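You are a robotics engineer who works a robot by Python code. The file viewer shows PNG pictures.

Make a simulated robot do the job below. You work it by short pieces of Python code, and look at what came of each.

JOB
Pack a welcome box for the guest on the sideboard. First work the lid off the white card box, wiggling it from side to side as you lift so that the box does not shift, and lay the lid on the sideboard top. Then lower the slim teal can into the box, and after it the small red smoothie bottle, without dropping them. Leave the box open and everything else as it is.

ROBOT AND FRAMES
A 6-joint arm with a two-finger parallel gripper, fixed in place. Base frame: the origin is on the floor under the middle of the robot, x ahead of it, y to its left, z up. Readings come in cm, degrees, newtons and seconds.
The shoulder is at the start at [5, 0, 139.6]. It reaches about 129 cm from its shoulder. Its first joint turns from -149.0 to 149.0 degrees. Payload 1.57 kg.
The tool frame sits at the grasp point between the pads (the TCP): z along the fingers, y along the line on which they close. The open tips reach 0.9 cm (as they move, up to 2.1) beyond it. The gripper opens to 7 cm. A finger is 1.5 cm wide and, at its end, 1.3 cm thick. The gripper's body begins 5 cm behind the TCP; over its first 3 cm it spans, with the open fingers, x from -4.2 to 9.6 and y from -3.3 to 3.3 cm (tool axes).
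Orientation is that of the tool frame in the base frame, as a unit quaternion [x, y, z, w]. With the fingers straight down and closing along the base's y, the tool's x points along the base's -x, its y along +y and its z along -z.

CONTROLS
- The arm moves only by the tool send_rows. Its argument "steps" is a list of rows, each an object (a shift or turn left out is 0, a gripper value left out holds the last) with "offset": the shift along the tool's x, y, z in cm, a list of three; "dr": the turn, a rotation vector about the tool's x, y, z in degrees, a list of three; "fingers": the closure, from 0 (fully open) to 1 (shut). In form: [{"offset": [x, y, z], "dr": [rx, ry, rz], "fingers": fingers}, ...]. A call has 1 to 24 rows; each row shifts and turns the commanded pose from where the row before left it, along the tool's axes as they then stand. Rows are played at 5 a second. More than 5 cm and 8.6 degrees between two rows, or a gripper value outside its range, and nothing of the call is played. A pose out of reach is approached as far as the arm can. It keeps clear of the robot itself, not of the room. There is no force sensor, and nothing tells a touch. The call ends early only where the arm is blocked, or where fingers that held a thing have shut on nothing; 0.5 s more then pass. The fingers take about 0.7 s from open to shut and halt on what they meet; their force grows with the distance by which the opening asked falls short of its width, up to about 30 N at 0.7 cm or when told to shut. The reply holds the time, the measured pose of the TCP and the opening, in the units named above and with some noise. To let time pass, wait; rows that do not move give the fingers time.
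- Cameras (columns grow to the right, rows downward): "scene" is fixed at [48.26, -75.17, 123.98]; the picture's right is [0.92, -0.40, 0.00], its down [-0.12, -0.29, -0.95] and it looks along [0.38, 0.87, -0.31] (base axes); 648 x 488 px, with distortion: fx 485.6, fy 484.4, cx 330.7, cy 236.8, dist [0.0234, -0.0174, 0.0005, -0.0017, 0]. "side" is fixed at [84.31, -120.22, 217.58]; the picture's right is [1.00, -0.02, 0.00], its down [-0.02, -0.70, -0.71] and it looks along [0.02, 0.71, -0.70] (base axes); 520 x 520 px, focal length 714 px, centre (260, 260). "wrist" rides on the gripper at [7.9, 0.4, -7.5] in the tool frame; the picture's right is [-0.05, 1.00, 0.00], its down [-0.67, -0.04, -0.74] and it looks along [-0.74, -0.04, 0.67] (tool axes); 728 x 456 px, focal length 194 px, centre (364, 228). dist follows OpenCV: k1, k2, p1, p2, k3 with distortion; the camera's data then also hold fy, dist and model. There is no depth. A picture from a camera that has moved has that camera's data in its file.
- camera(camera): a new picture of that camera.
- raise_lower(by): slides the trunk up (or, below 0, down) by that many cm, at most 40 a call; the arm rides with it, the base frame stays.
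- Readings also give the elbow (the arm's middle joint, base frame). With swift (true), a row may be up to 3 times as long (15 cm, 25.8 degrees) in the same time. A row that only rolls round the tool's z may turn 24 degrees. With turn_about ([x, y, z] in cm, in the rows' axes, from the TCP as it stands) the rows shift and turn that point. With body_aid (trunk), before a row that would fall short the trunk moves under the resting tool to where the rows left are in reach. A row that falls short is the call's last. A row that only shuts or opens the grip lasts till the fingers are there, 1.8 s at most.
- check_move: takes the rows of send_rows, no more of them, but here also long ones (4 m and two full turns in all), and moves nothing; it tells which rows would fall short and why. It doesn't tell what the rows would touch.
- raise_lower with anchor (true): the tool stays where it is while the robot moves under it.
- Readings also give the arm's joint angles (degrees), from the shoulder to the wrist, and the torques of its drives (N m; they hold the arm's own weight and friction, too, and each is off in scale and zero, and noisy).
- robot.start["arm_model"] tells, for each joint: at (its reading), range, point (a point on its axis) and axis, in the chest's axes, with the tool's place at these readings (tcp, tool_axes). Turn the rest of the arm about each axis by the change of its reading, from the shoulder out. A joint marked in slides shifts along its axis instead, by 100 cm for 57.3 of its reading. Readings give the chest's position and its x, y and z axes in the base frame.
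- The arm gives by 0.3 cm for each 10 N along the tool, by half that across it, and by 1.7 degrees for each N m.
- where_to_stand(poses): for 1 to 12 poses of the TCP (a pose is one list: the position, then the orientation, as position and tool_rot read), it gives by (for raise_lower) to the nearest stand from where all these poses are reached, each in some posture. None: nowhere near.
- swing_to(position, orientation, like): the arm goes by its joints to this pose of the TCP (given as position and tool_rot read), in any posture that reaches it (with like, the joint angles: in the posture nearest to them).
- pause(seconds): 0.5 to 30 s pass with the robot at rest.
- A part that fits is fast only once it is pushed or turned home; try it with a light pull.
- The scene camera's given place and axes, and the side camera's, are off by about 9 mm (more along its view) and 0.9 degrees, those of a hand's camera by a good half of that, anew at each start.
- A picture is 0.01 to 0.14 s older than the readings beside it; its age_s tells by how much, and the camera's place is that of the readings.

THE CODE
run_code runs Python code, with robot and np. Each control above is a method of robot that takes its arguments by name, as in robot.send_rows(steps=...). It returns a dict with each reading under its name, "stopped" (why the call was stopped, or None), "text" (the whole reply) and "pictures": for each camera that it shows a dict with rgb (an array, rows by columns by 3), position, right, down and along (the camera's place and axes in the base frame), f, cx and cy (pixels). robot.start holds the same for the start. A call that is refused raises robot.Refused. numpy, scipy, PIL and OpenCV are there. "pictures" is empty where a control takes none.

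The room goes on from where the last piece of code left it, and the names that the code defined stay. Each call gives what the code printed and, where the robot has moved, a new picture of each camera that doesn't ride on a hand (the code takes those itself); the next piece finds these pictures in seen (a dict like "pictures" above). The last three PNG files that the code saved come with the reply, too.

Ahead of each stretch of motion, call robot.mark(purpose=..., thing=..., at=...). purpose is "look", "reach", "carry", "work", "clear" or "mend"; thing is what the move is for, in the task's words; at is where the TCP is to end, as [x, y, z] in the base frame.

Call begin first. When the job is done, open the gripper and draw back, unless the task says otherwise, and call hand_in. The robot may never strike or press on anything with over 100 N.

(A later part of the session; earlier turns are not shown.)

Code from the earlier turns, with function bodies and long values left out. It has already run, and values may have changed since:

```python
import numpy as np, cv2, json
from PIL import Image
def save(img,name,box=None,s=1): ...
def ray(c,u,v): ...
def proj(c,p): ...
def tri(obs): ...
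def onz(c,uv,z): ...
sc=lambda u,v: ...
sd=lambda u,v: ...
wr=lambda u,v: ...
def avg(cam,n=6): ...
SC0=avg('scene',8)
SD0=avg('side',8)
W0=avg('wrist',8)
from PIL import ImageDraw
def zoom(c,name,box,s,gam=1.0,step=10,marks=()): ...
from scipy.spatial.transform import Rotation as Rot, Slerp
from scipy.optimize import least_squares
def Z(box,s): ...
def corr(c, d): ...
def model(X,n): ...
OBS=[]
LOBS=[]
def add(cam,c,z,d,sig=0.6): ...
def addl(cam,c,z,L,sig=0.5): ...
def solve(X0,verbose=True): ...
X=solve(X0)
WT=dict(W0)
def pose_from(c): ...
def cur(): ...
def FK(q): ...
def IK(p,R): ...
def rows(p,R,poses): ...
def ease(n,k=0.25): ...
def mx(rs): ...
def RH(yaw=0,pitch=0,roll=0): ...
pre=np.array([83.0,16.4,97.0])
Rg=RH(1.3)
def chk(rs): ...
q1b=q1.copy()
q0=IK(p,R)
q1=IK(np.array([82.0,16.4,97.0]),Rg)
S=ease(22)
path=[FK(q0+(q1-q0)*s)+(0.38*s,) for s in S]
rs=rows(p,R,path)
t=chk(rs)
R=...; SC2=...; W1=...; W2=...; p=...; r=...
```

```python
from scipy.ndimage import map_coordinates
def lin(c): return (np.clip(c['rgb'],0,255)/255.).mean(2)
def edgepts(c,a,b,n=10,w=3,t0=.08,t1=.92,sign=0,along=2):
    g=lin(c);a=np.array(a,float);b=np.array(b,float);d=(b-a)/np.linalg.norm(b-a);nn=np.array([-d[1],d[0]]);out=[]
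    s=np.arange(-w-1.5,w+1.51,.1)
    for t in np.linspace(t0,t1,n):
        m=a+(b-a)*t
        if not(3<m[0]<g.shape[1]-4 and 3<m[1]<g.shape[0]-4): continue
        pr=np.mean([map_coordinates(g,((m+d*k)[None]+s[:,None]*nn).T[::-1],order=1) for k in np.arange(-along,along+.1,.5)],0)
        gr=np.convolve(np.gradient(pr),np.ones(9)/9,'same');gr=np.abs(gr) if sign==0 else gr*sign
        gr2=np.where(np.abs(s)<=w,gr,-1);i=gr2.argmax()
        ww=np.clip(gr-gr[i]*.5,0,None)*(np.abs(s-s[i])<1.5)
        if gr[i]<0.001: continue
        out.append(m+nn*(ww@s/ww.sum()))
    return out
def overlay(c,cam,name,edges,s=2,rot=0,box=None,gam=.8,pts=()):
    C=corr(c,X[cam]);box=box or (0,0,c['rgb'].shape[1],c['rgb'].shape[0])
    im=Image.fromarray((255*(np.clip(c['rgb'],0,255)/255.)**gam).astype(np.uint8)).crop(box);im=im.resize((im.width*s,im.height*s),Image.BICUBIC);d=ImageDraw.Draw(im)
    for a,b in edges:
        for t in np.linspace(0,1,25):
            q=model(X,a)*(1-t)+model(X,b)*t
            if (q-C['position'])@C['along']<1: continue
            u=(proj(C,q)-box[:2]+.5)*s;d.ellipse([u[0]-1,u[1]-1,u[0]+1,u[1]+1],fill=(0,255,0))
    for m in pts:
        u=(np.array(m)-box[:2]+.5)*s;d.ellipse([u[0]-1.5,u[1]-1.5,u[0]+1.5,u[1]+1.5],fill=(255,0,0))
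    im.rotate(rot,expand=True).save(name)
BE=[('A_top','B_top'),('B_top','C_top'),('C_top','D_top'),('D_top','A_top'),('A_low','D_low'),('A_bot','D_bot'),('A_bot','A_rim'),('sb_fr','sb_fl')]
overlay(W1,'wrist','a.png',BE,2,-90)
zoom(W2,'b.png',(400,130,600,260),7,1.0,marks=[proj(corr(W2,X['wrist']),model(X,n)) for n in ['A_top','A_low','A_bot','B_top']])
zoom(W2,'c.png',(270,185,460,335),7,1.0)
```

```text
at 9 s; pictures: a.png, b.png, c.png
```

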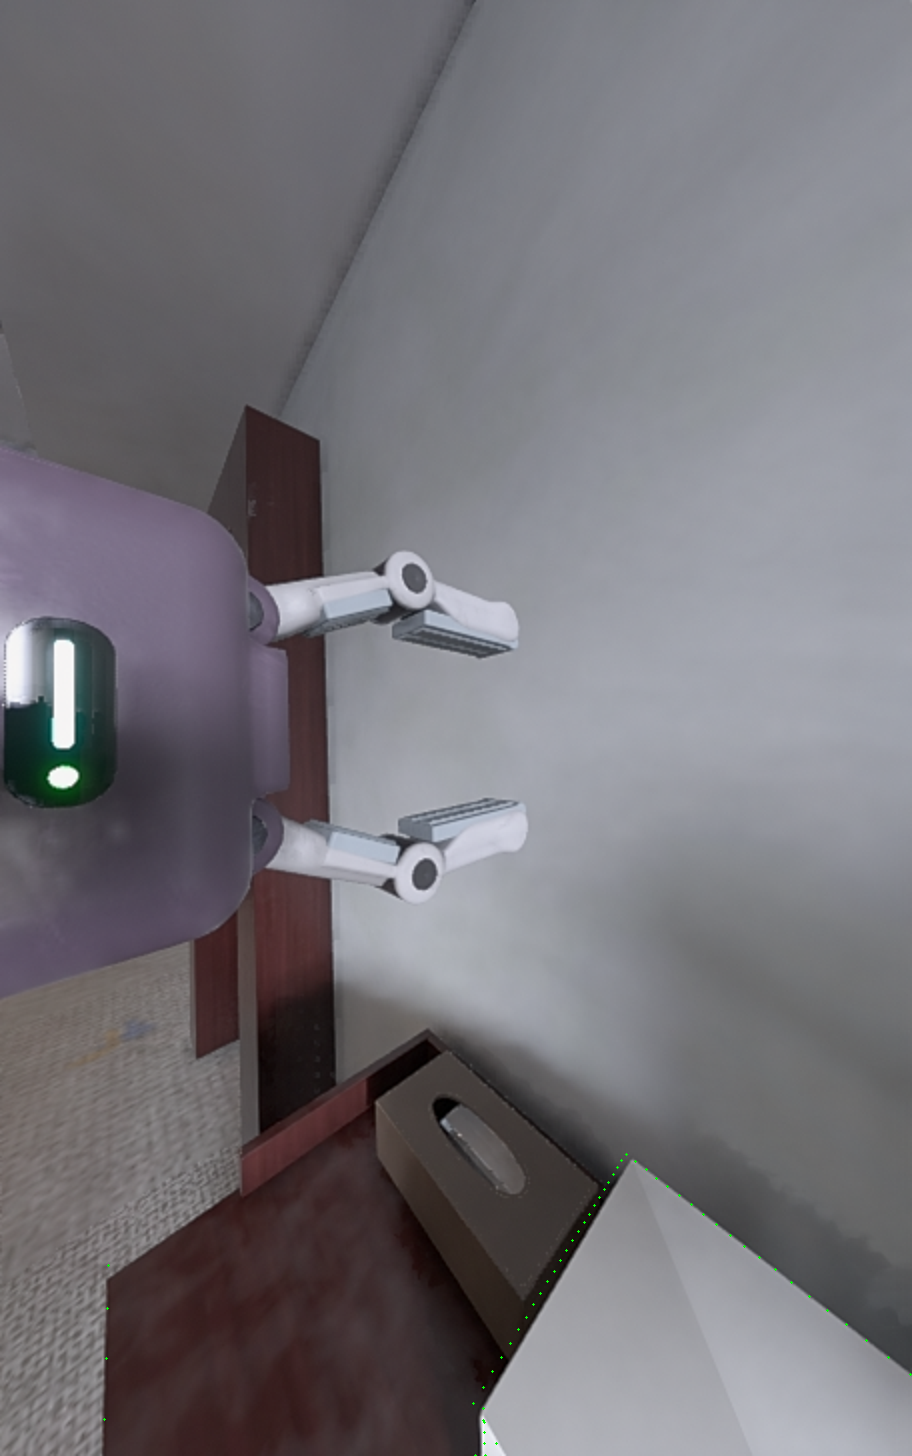

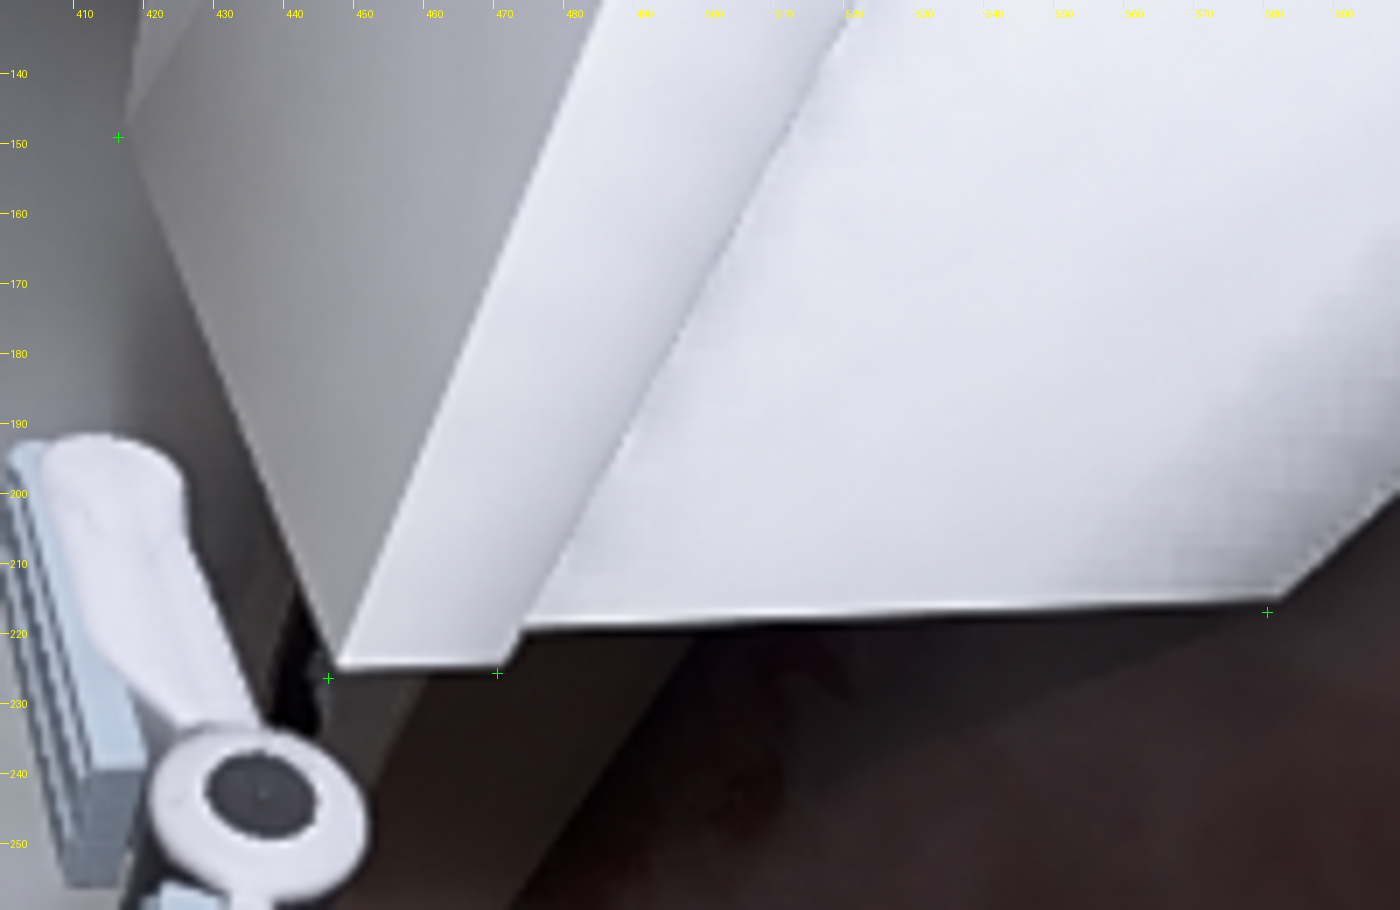

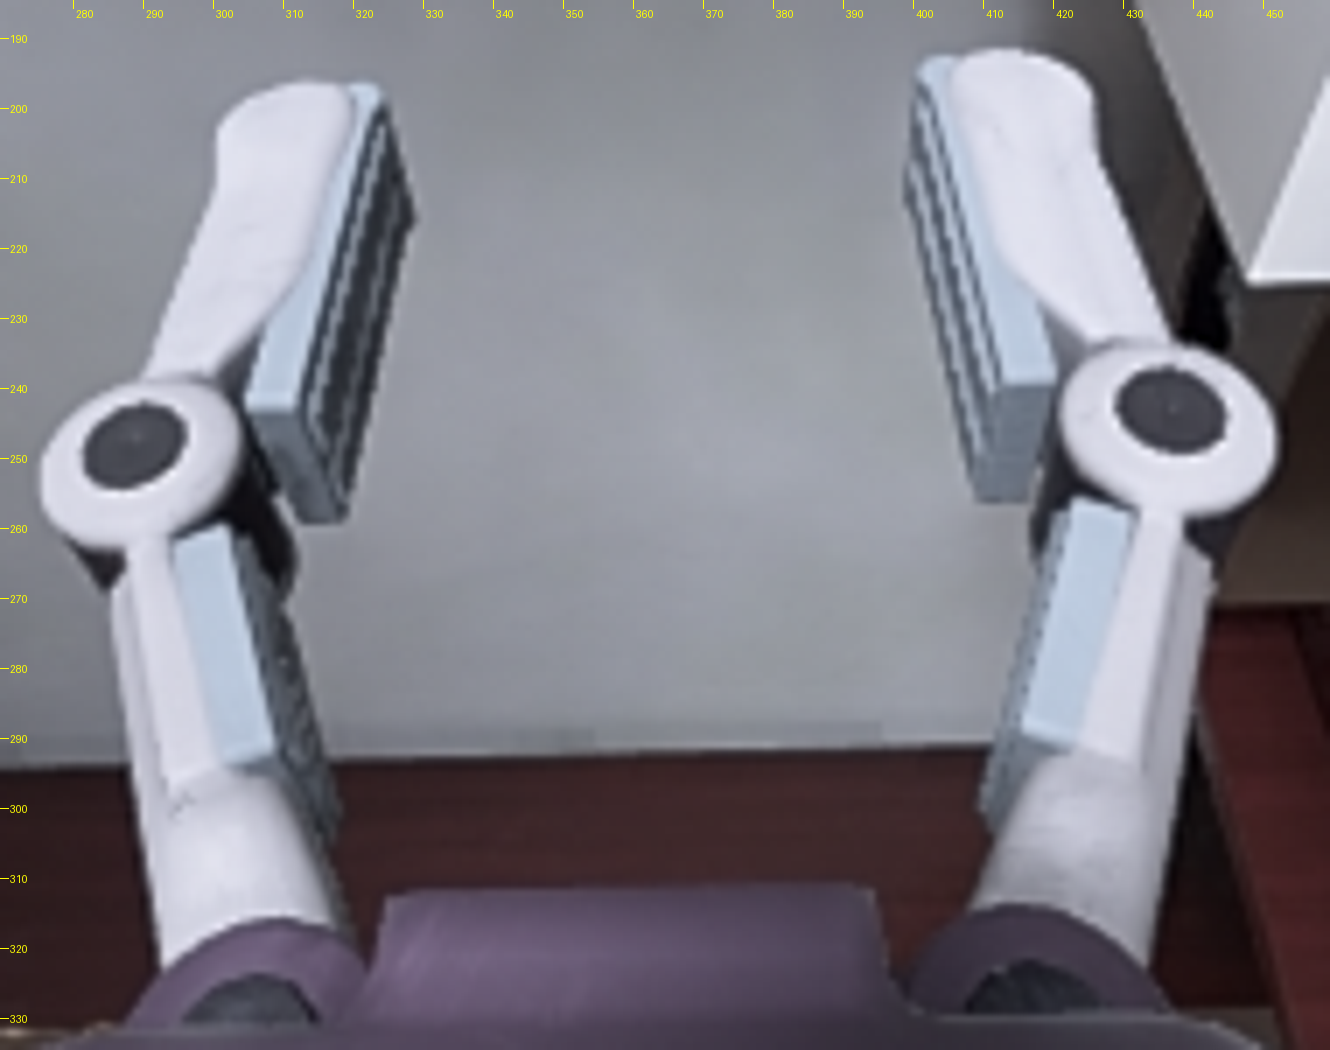

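```python
def autoedge(cam,c,a,b,t0=.05,t1=.95,n=6,w=3,sign=0,sig=0.5,store=True):
    C=CC(cam,c);A,B=model(X,a),model(X,b)
    us=[proj(C,A+(B-A)*t) for t in np.linspace(t0,t1,200) if (A+(B-A)*t-C['position'])@C['along']>1]
    H,Wd=c['rgb'].shape[:2]
    us=[u for u in us if 6<u[0]<Wd-7 and 6<u[1]<H-7]
    if len(us)<2: return []
    E=edgepts(c,us[0],us[-1],n,w,0,1,sign)
    if store:
        for e in E: LOBS.append((cam,c,a,b,e,sig))
    return E
def CC(cam,c,XX=None):
    XX=XX or X
    C=corr(c,XX[cam])
    if 'tag' in c and c['tag'] in XX: C=corr(C,XX[c['tag']])
    return C
def tag(c,name): c['tag']='n_'+name;X['n_'+name]=np.zeros(6)
EXTRA=[]
def solve(X0,verbose=True):
    keys=list(X0);sz=[len(X0[k]) for k in keys]
    def un(v):
        o={};i=0
        for k,s in zip(keys,sz): o[k]=v[i:i+s];i+=s
        return o
    def res(v):
        X=un(v);r=[];cache={};mc={}
        def cc(cam,c):
            if id(c) not in cache: cache[id(c)]=CC(cam,c,X)
            return cache[id(c)]
        def m(n):
            if not isinstance(n,str): return np.array(n,float)
            if n not in mc: mc[n]=model(X,n)
            return mc[n]
        for cam,c,n,uv,s in OBS: r+=list((proj(cc(cam,c),m(n))-uv)/s)
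        for cam,c,a,b,uv,s in LOBS:
            C=cc(cam,c);o,d=ray(C,*uv);n=np.cross(m(a)-o,m(b)-o);n/=np.linalg.norm(n)
            r.append((n@d)/(d@C['along'])*C['f']/np.hypot(n@C['right'],n@C['down'])/s)
        for cam,k in [('scene',1),('side',1),('wrist',.55)]: r+=list(X[cam]/(k*np.array([.6,.6,1,.6,.6,.6])))
        for k in keys:
            if k.startswith('n_'): r+=list(X[k]/np.array([.08,.08,.08,.08,.08,.08]))
        for f in EXTRA: r+=list(f(X))
        return np.array(r)
    s=least_squares(res,np.concatenate([X0[k] for k in keys]),loss='soft_l1',max_nfev=12)
    X=un(s.x);sd_=un(np.sqrt(np.diag(np.linalg.pinv(s.jac.T@s.jac))))
    if verbose:
        for k in keys:
            if not k.startswith('sign'): print(k,X[k].round(2),'+-',sd_[k].round(2))
        r=res(s.x);print('rms',np.sqrt(np.mean(r**2)))
        for i,o in enumerate(OBS):
            if np.abs(r[2*i:2*i+2]).max()>2: print('out',o[0],o[2],r[2*i:2*i+2].round(1))
        for i,o in enumerate(LOBS):
            if abs(r[2*len(OBS)+i])>2: print('outL',o[0],o[2],o[3],r[2*len(OBS)+i].round(1))
    return X
tag(W0,'0');tag(W1,'1');tag(W2,'2')
E=[]
for a,b in [('A_top','B_top'),('B_top','C_top'),('D_top','A_top'),('A_low','D_low'),('A_bot','D_bot')]: E+=autoedge('wrist',W2,a,b)
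E+=autoedge('wrist',W2,'A_bot','A_rim',.05,.75)
E1=[]
for a,b in [('A_top','B_top'),('B_top','C_top')]: E1+=autoedge('wrist',W1,a,b,w=5,n=4)
rz=lambda x,y:(y/2-.5,(912-x)/2-.5)
add('wrist',W1,rz,{'sb_fl':(107,1277),'g_l_bot':(243,1196),'g_l_back':(428,1029)},1.2)
add('wrist',W2,rz,{'sb_fl':(105,990),'g_l_bot':(237,950)},1.2)
X=solve(X)
for n in ['A_top','B_top','C_top','D_top','sb_fr','sb_fl','g_l_bot']: print(n,model(X,n).round(2))
overlay(W2,'wrist','a.png',BE,2,-90,pts=E)
C=corr(WT,X['wrist'])
def onx(uv,x):
    o,d=ray(corr(WT,X['wrist']),*uv);return (o+d*(x-o[0])/d[0]).round(3)
z1=Z((232,198),12);z2=Z((415,193),12);z3=Z((270,185),7)
for xx in (0.8,0.9):
    print('knuckle open',onx(z1(246,834),xx),onx(z2(742,811),xx),' 4.3:',onx(z3(137,443),xx),onx(z3(1171,407),xx))
print('tips open',onx(z1(790,122),.75),onx(z2(165,116),.75),' 4.3:',onx(z3(382,85),.75),onx(z3(917,58),.75))
print('pad base open',onx(z1(552,757),.6),onx(z2(415,755),.6),' 4.3:',onx(z3(293,410),.6),onx(z3(1002,386),.6))
zoom(W2,'b.png',(280,300,450,360),7,0.7)
zoom(SC2,'c.png',(190,135,340,225),8,0.7)
```

```text
scene [-0.88 -0.16 -1.16  1.18  0.84  0.22] +- [0.28 0.23 0.31 0.12 0.15 0.16]
side [ 0.29 -0.34 -0.08 -0.07  0.09  0.5 ] +- [0.39 0.37 0.55 0.13 0.13 0.18]
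wrist [ 0.08 -0.25  0.56  0.25  0.01  0.18] +- [0.03 0.04 0.07 0.16 0.09 0.1 ]
box [102.15  16.63   1.06  20.87  22.75  16.52   3.02   0.44] +- [0.15 0.12 0.21 0.11 0.11 0.09 0.03 0.03]
zs [81.88] +- [0.18]
sb [ 73.79 -36.71   0.11 105.95  44.06  12.97   4.89   1.76] +- [0.17 0.15 0.15 0.43 0.24 0.11 0.11 0.12]
cantop [ 88.82 -19.94  95.06] +- [0.2  0.19 0.21]
bottop [97.87 -5.49 97.05] +- [0.25 0.35 0.26]
n_0 [-0.01  0.05  0.   -0.04  0.01 -0.01] +- [0.08 0.09 0.08 0.09 0.07 0.08]
n_1 [ 0.01  0.04  0.02  0.01 -0.01  0.04] +- [0.08 0.08 0.08 0.07 0.07 0.08]
n_2 [ 0.02  0.   -0.05  0.03  0.01 -0.02] +- [0.08 0.07 0.09 0.08 0.07 0.07]
rms 0.4372101083653264
A_top [91.5  27.81 98.4 ]
B_top [112.37  28.19  98.4 ]
C_top [112.79   5.44  98.4 ]
D_top [91.92  5.06 98.4 ]
sb_fr [ 73.79 -36.71  81.88]
sb_fl [73.59 69.24 81.88]
g_l_bot [86.56 67.5  81.88]
knuckle open [ 0.8   -4.576 -2.764] [ 0.8    4.586 -2.764]  4.3: [ 0.8   -3.247 -1.831] [ 0.8    3.265 -1.83 ]
knuckle open [ 0.9   -4.502 -2.826] [ 0.9    4.526 -2.826]  4.3: [ 0.9   -3.192 -1.907] [ 0.9    3.224 -1.905]
tips open [ 0.75  -3.523  0.907] [0.75  3.512 0.898]  4.3: [ 0.75  -2.172  1.758] [0.75  2.167 1.796]
pad base open [ 0.6   -3.693 -2.356] [ 0.6    3.685 -2.373]  4.3: [ 0.6   -2.36  -1.452] [ 0.6    2.315 -1.461]
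at 9 s; pictures: a.png, b.png, c.png
```

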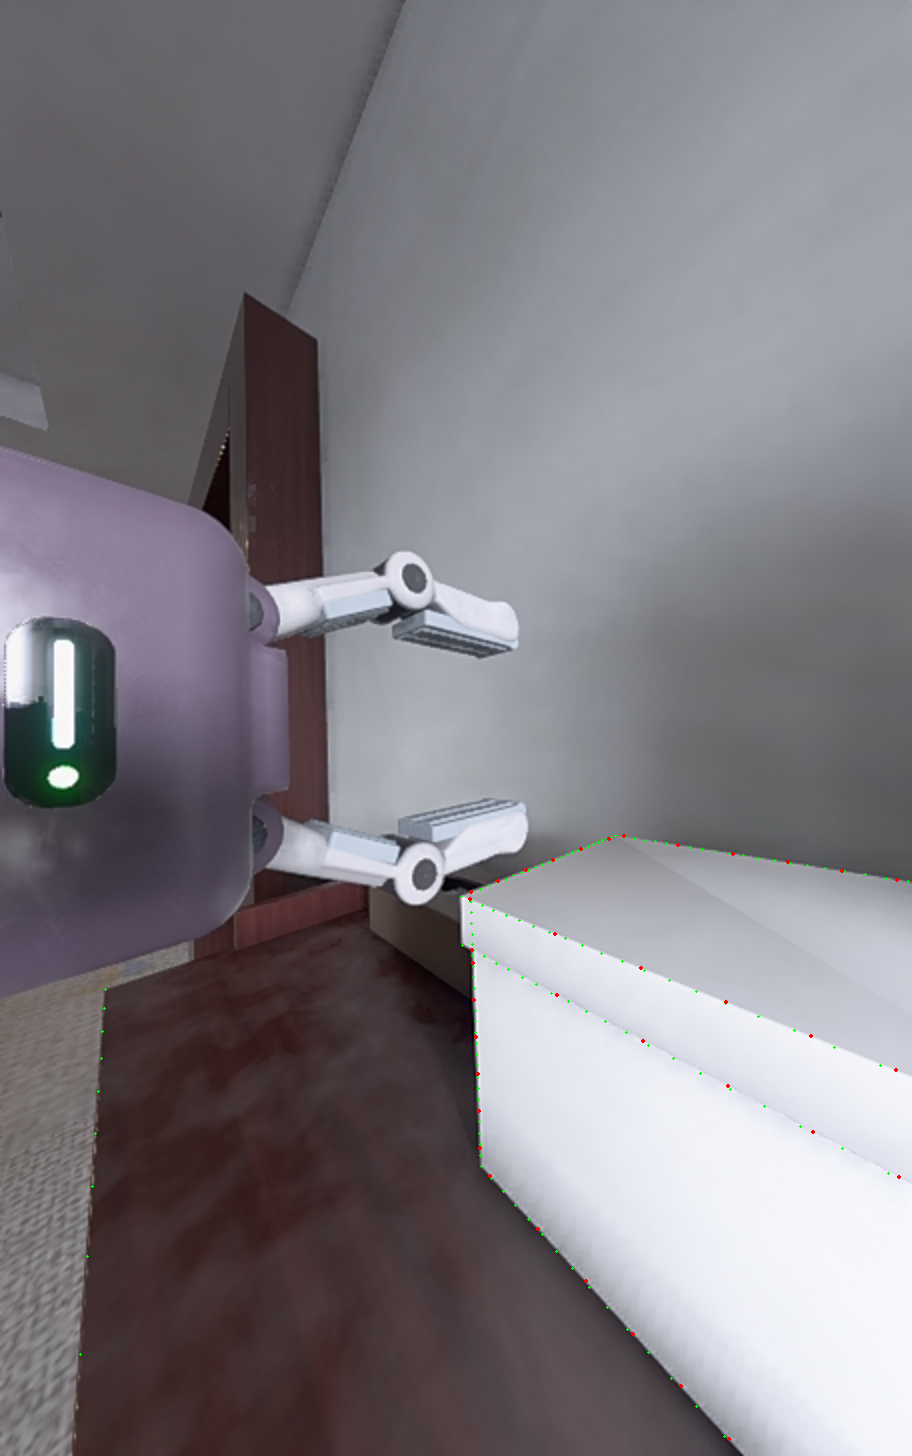

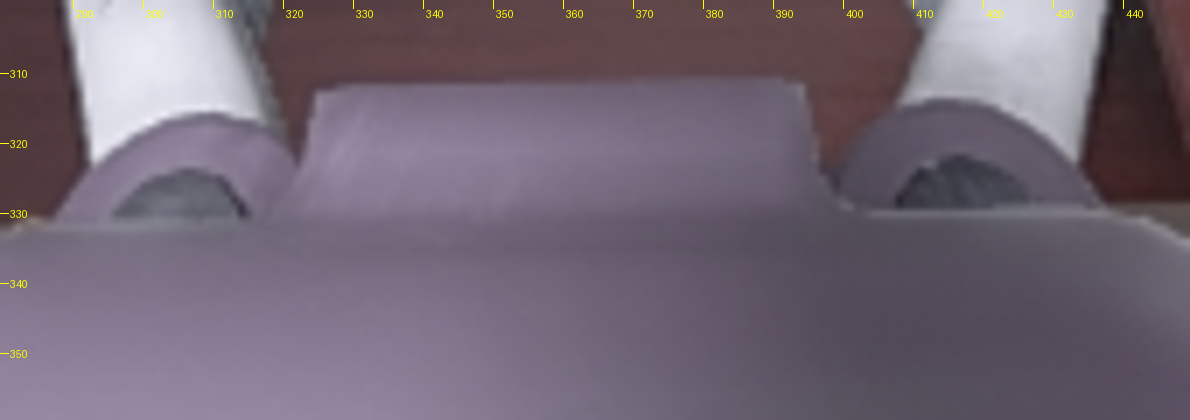

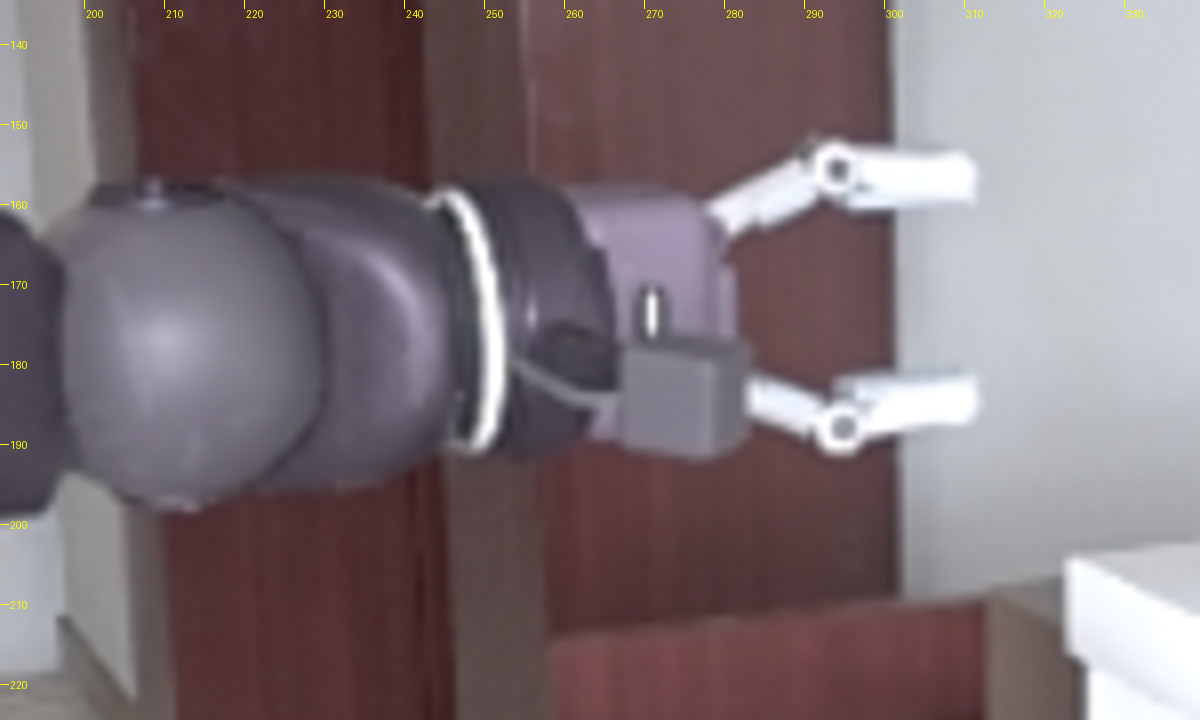

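```python
robot.mark(purpose='reach',thing='lid of the white card box',at=[90.1,16.4,96.9])
r=robot.raise_lower(by=-11.7)
print(r['text'])
W3=avg('wrist',2)
cp,cR=path[-1][0]-[0,0,42.7],path[-1][1]
print('cmd',cp,'meas',pose_from(W3)[0])
def go(poses,check=True,**kw):
    global cp,cR
    rs=rows(cp,cR,poses)
    if check:
        t=chk(rs)
        assert t.startswith('every'),t
    r=robot.send_rows(steps=rs,**kw)
    cp,cR=np.array(poses[-1][0],float),poses[-1][1]
    if r['stopped'] or 'out of reach' in r['text']: print('!!!',r['text'])
    return r
def line(p1,R1,n,f=None,p0=None,R0_=None,k=.3):
    p0=cp if p0 is None else p0;R0_=cR if R0_ is None else R0_
    sl=Slerp([0,1],Rot.concatenate([R0_,R1]))
    return [(p0+(np.array(p1)-p0)*s,sl(min(s,1)),f) for s in ease(n,k)]
def lift(d):
    global cp
    r=robot.raise_lower(by=float(d));cp=cp+[0,0,d]
    if r['stopped']: print('!!!',r['text'])
    return r
r=go(line([89.0,16.4,cp[2]],RH(1.1),6))
print(r['text'])
W4=avg('wrist',6)
print('cmd',cp,'meas',pose_from(W4)[0],IK(*pose_from(W4)))
overlay(W3,'wrist','a.png',BE,2,-90)
overlay(W4,'wrist','b.png',BE,2,-90)
```

```text
time_s: 10.9
position: [82.08, 16.31, 96.91]
tool_rot: [0.508, -0.493, 0.494, -0.505]
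opening: 4.3
joint angles: [-15.2, 0.0, 3.7, 3.5, -89.4, -13.8, -0.8]
joint torques: [0.01, -0.02, 0.23, 0.19, -0.26, -0.01, -0.06]
elbow: [53.61, 13.3, 96.74]
trunk travel left (down, up): [-46.4, 50.6]
chest position: [-0.04, 0.06, 96.95]
chest axes: [[1.0, 0.0, 0.0001], [0.0, 1.0, 0.0], [-0.0001, 0.0, 1.0]]
cmd [82.         16.4        96.89837112] meas [82.11487199 16.47406032 96.93025907]
time_s: 12.4
position: [89.02, 16.41, 96.94]
tool_rot: [0.506, -0.495, 0.496, -0.503]
opening: 4.3
joint angles: [-13.8, 0.0, 5.6, 5.4, -89.4, -12.9, -0.8]
joint torques: [-0.47, -0.04, -0.29, -0.5, -0.39, -0.08, 0.02]
elbow: [60.65, 13.5, 96.94]
joints allow a turn about the tool's z of: [170.0, -170.0]
trunk travel left (down, up): [-46.4, 50.6]
chest position: [-0.03, 0.07, 96.95]
chest axes: [[1.0, 0.0, 0.0], [0.0, 1.0, -0.0001], [0.0, 0.0001, 1.0]]
cmd [89.         16.4        96.89837112] meas [88.99500189 16.52029479 96.92500766] [ 13.8591448   67.31721156  96.98394118 -89.18991322 -12.9503591   -1.01559349]
at 12 s; pictures: scene, side, a.png, b.png
```

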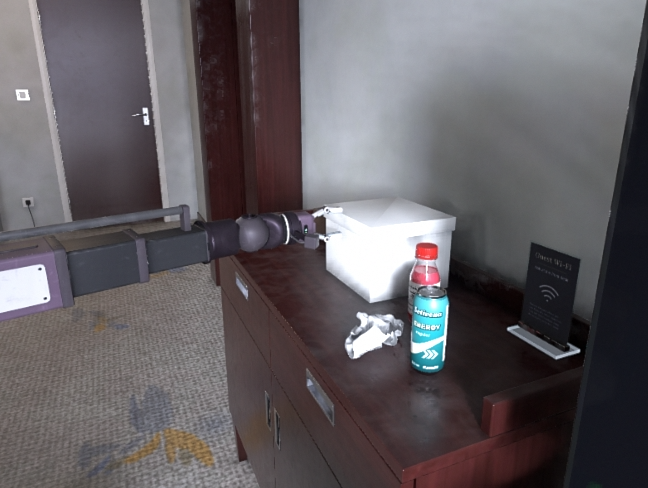

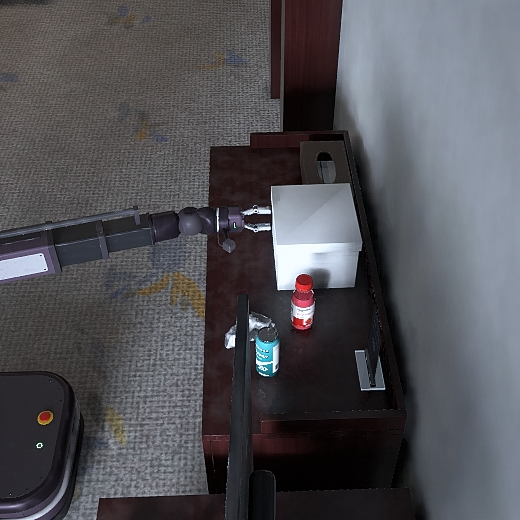

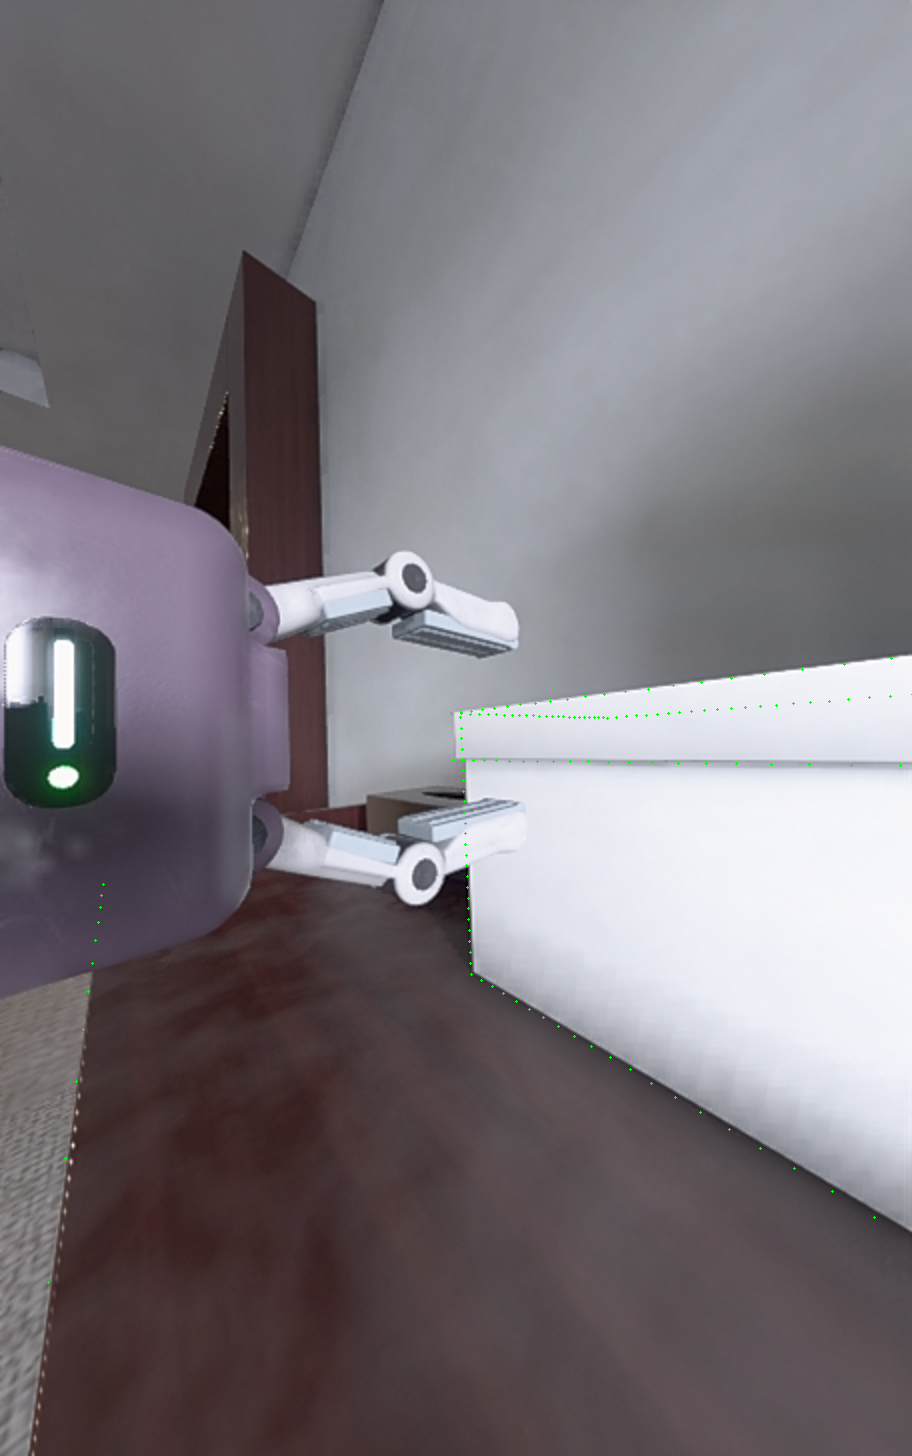

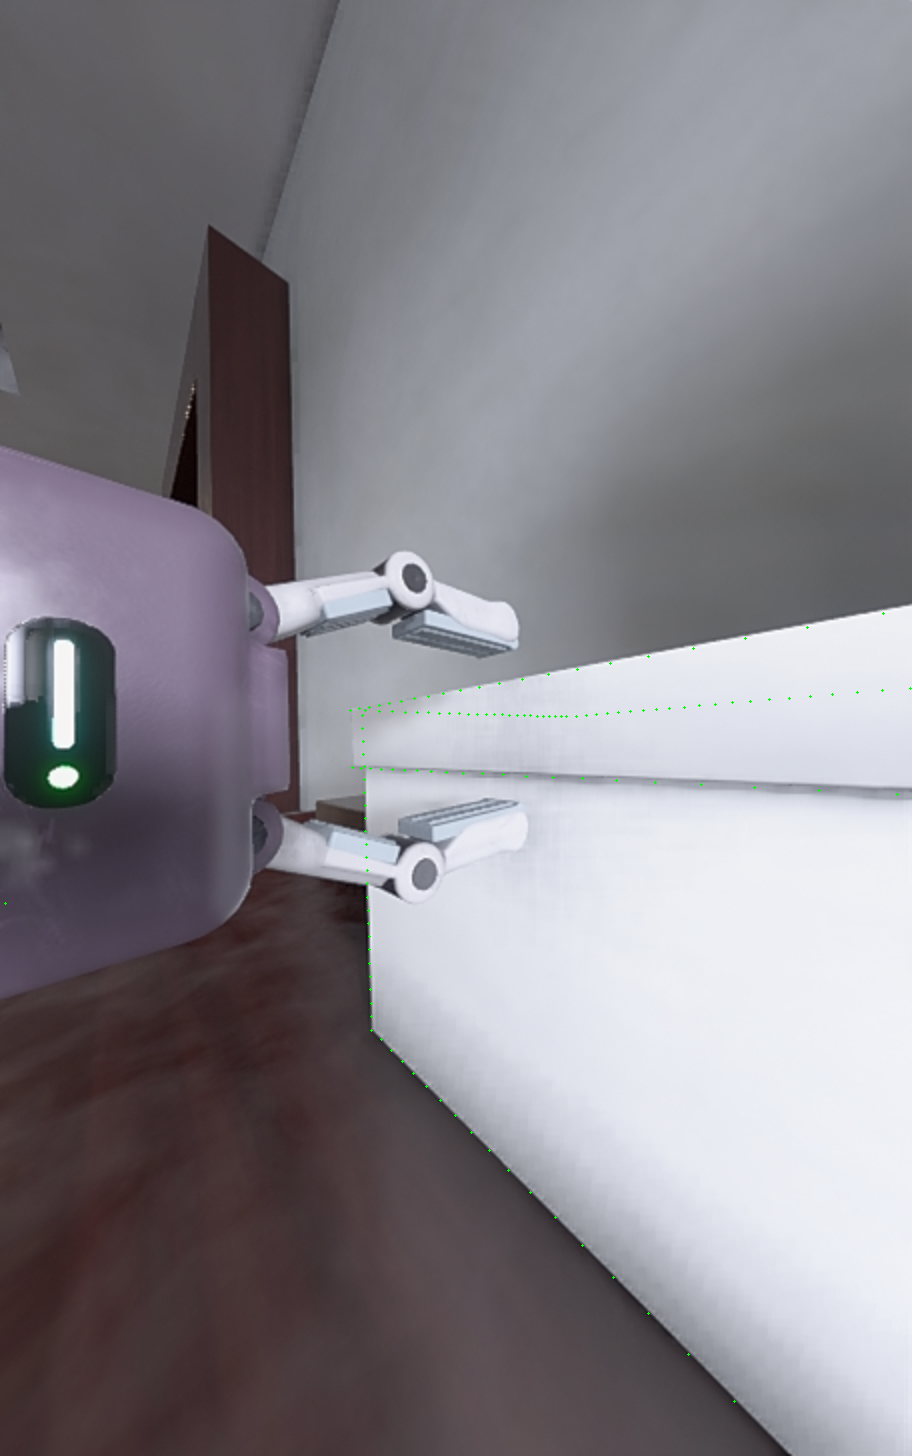

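```python
tag(W3,'3');tag(W4,'4')
for Wk in (W3,W4):
    E=[]
    E+=autoedge('wrist',Wk,'A_top','D_top',.3,.95)
    E+=autoedge('wrist',Wk,'A_bot','D_bot',w=4)
    E+=autoedge('wrist',Wk,'A_bot','A_rim',.05,.38,n=3)
    E+=autoedge('wrist',Wk,'A_low','D_low',.3,.95,sign=-1,sig=.8)
X=solve(X)
def tool_true(c):
    C=corr(c,X[c['tag']]);return pose_from(C)
pt,Rt=tool_true(W4)
for n in ['A_top','D_top','A_low','D_low','A_rim','D_rim']: print(n,Rt.inv().apply(model(X,n)-pt).round(3))
print(pt)
overlay(W4,'wrist','a.png',[],5,-90,box=(280,0,460,300),gam=1.5,pts=E)
SD4=avg('side',4);SC4=avg('scene',4)
tips=[pt+Rt.apply([.75,s*2.15,1.8]) for s in(-1,1)]
zoom(SD4,'b.png',(215,175,300,265),10,1,marks=[proj(CC('side',SD4),g) for g in tips+[model(X,'A_top'),model(X,'D_top')]])
```

```text
scene [-0.85 -0.18 -1.07  1.2   0.83  0.19] +- [0.28 0.23 0.27 0.12 0.15 0.16]
side [ 0.25 -0.36  0.07 -0.07  0.1   0.48] +- [0.38 0.37 0.45 0.12 0.13 0.17]
wrist [ 0.09 -0.25  0.55  0.22  0.01  0.16] +- [0.03 0.04 0.07 0.16 0.08 0.09]
box [102.12  16.59   1.09  20.86  22.73  16.46   2.97   0.45] +- [0.11 0.1  0.19 0.1  0.1  0.07 0.02 0.03]
zs [81.98] +- [0.1]
sb [ 73.81 -36.71   0.11 105.78  44.    12.94   4.88   1.76] +- [0.16 0.14 0.14 0.34 0.21 0.11 0.1  0.12]
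cantop [ 88.81 -19.95  95.13] +- [0.19 0.19 0.18]
bottop [97.85 -5.51 97.12] +- [0.23 0.35 0.24]
n_0 [-0.01  0.07  0.   -0.05  0.01 -0.01] +- [0.08 0.1  0.07 0.09 0.07 0.07]
n_1 [ 0.02  0.03  0.01  0.01 -0.01  0.03] +- [0.08 0.08 0.07 0.07 0.07 0.08]
n_2 [ 0.   -0.04 -0.01  0.02  0.01 -0.02] +- [0.05 0.06 0.06 0.07 0.07 0.07]
n_3 [ 0.01  0.11 -0.07 -0.01  0.02  0.01] +- [0.05 0.07 0.08 0.08 0.08 0.08]
n_4 [ 0.01 -0.01  0.02  0.01 -0.03 -0.01] +- [0.05 0.06 0.06 0.07 0.08 0.08]
rms 0.43799108996327957
A_top [-11.181  -1.576   2.64 ]
D_top [11.553 -1.491  2.714]
A_low [-11.192   1.394   2.648]
D_low [11.542  1.479  2.722]
A_rim [-10.735  -1.275   3.091]
D_rim [11.102 -1.194  3.162]
[89.01422193 16.52656704 96.91668574]
at 12 s; pictures: a.png, b.png
```

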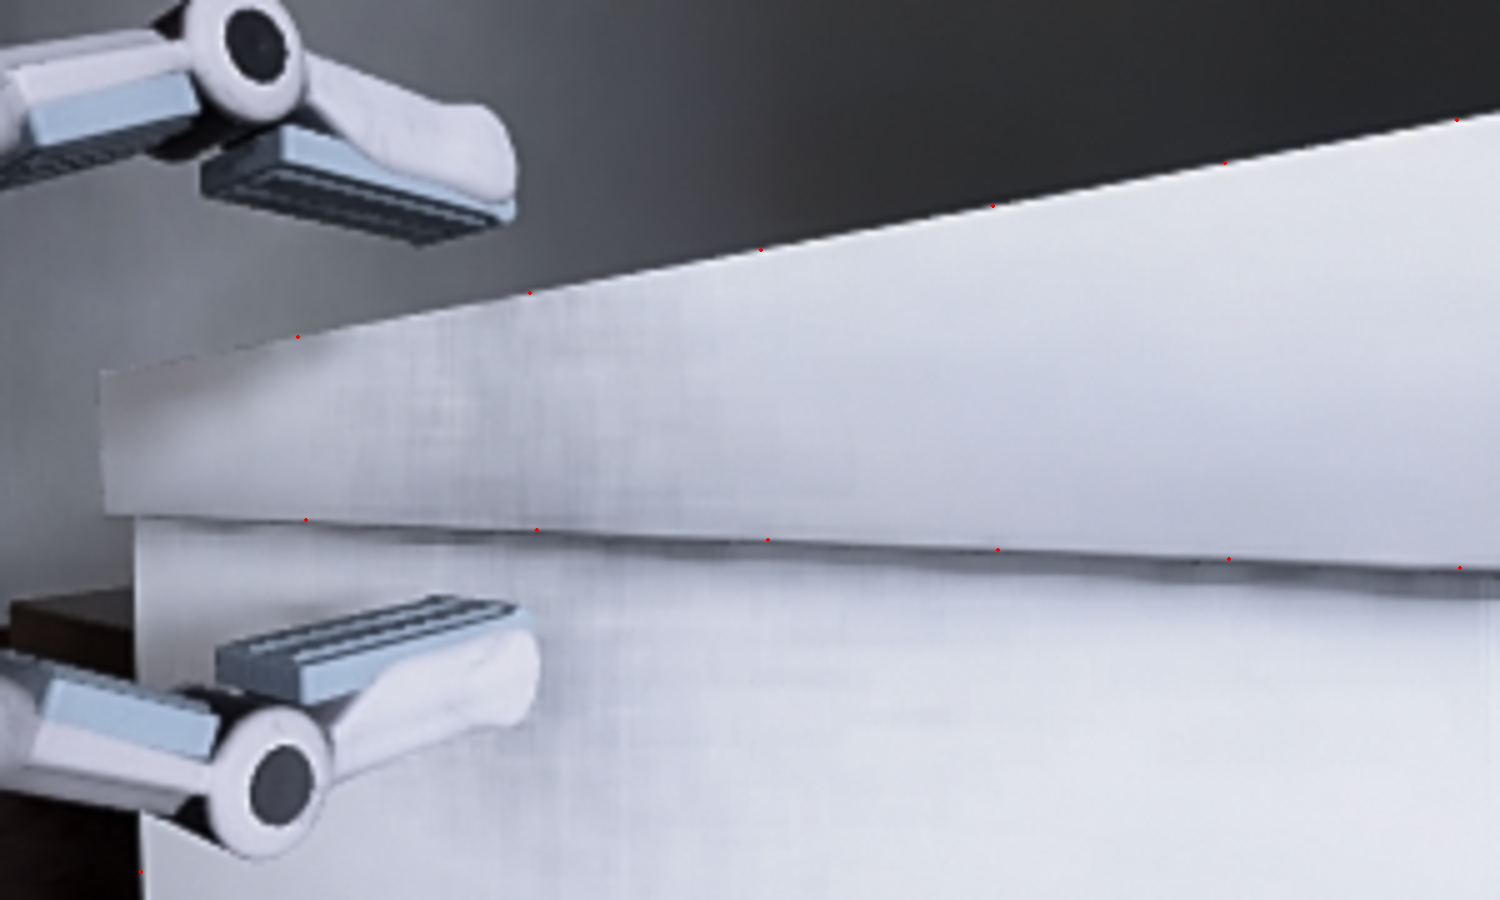

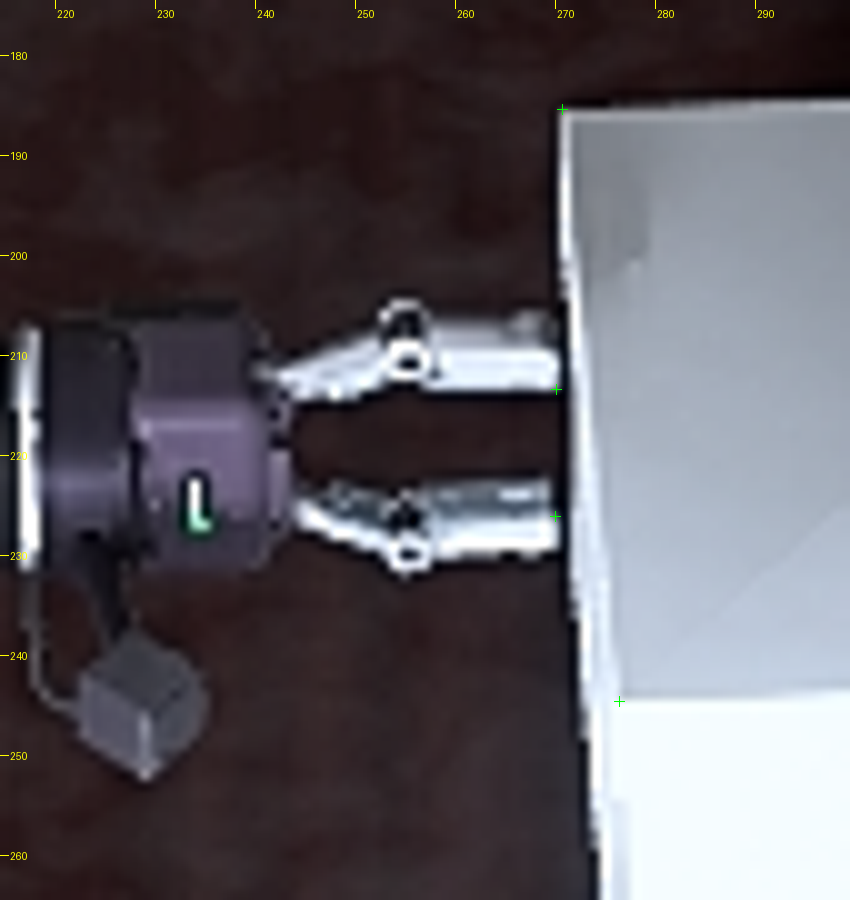

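```python
BOXE=[('scene','A_bot','D_bot',.1,.3),('scene','A_bot','D_bot',.7,.9),('scene','D_bot','C_bot',.04,.2),('scene','A_bot','A_rim',.1,.35),('scene','C_bot','C_rim',.1,.3),('scene','C_bot','C_rim',.55,.75),
      ('side','D_bot','C_bot',.65,.95),('side','C_bot','C_rim',.05,.3),('side','A_bot','D_bot',.75,.95)]
def boxe(sc_,sd_):
    out=[]
    for cam,a,b,t0,t1 in BOXE:
        c={'scene':sc_,'side':sd_}[cam];C=CC(cam,c);A,B=model(X,a),model(X,b)
        E=autoedge(cam,c,a,b,t0,t1,n=5,w=4,store=False)
        u0,u1=proj(C,A),proj(C,B);d=(u1-u0)/np.linalg.norm(u1-u0);nn=np.array([-d[1],d[0]])
        out.append(np.mean([(e-u0)@nn for e in E])*((A-C['position'])@C['along'])/C['f'])
    return np.array(out)
ref=boxe(SC4,SD4);print(ref.round(2),(boxe(SC0,SD0)-ref).round(2))
robot.mark(purpose='reach',thing='lid of the white card box',at=[90.13,16.42,96.9])
tg=cp+cR.apply([0,0,1.13])
r=go(line(tg,cR,3)+[(tg,cR,None),(tg,cR,1.0)])
print(r['text'])
W5=avg('wrist',4);SC5=avg('scene',3);SD5=avg('side',3)
print('box edge shifts cm',(boxe(SC5,SD5)-ref).round(2),pose_from(W5)[0])
overlay(W5,'wrist','a.png',[('A_top','D_top'),('A_low','D_low')],7,-90,box=(290,110,450,320),gam=1.5)
zoom(SD5,'b.png',(215,175,300,265),10,1)
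```

```text
[-0.03 -0.02 -0.   -0.04  0.02  0.04  0.08 -0.02  0.1 ] [-0. -0. -0. -0. -0. -0.  0. -0.  0.]
time_s: 13.9
position: [89.84, 16.51, 96.91]
tool_rot: [0.507, -0.496, 0.495, -0.502]
opening: 3.01
joint angles: [-13.7, 0.0, 5.9, 5.7, -89.1, -12.7, -1.1]
joint torques: [-0.04, -0.03, 0.0, -0.07, -0.31, 0.01, 0.03]
elbow: [61.53, 13.86, 96.82]
joints allow a turn about the tool's z of: [170.0, -170.0]
trunk travel left (down, up): [-46.4, 50.6]
chest position: [-0.04, 0.06, 96.95]
chest axes: [[1.0, 0.0, 0.0001], [0.0, 1.0, 0.0], [-0.0001, 0.0, 1.0]]
box edge shifts cm [-0.06 -0.07 -0.01  0.18  0.07  0.07 -0.    0.08 -0.16] [90.11572966 16.67998019 96.78655682]
at 14 s; pictures: scene, side, a.png, b.png
```

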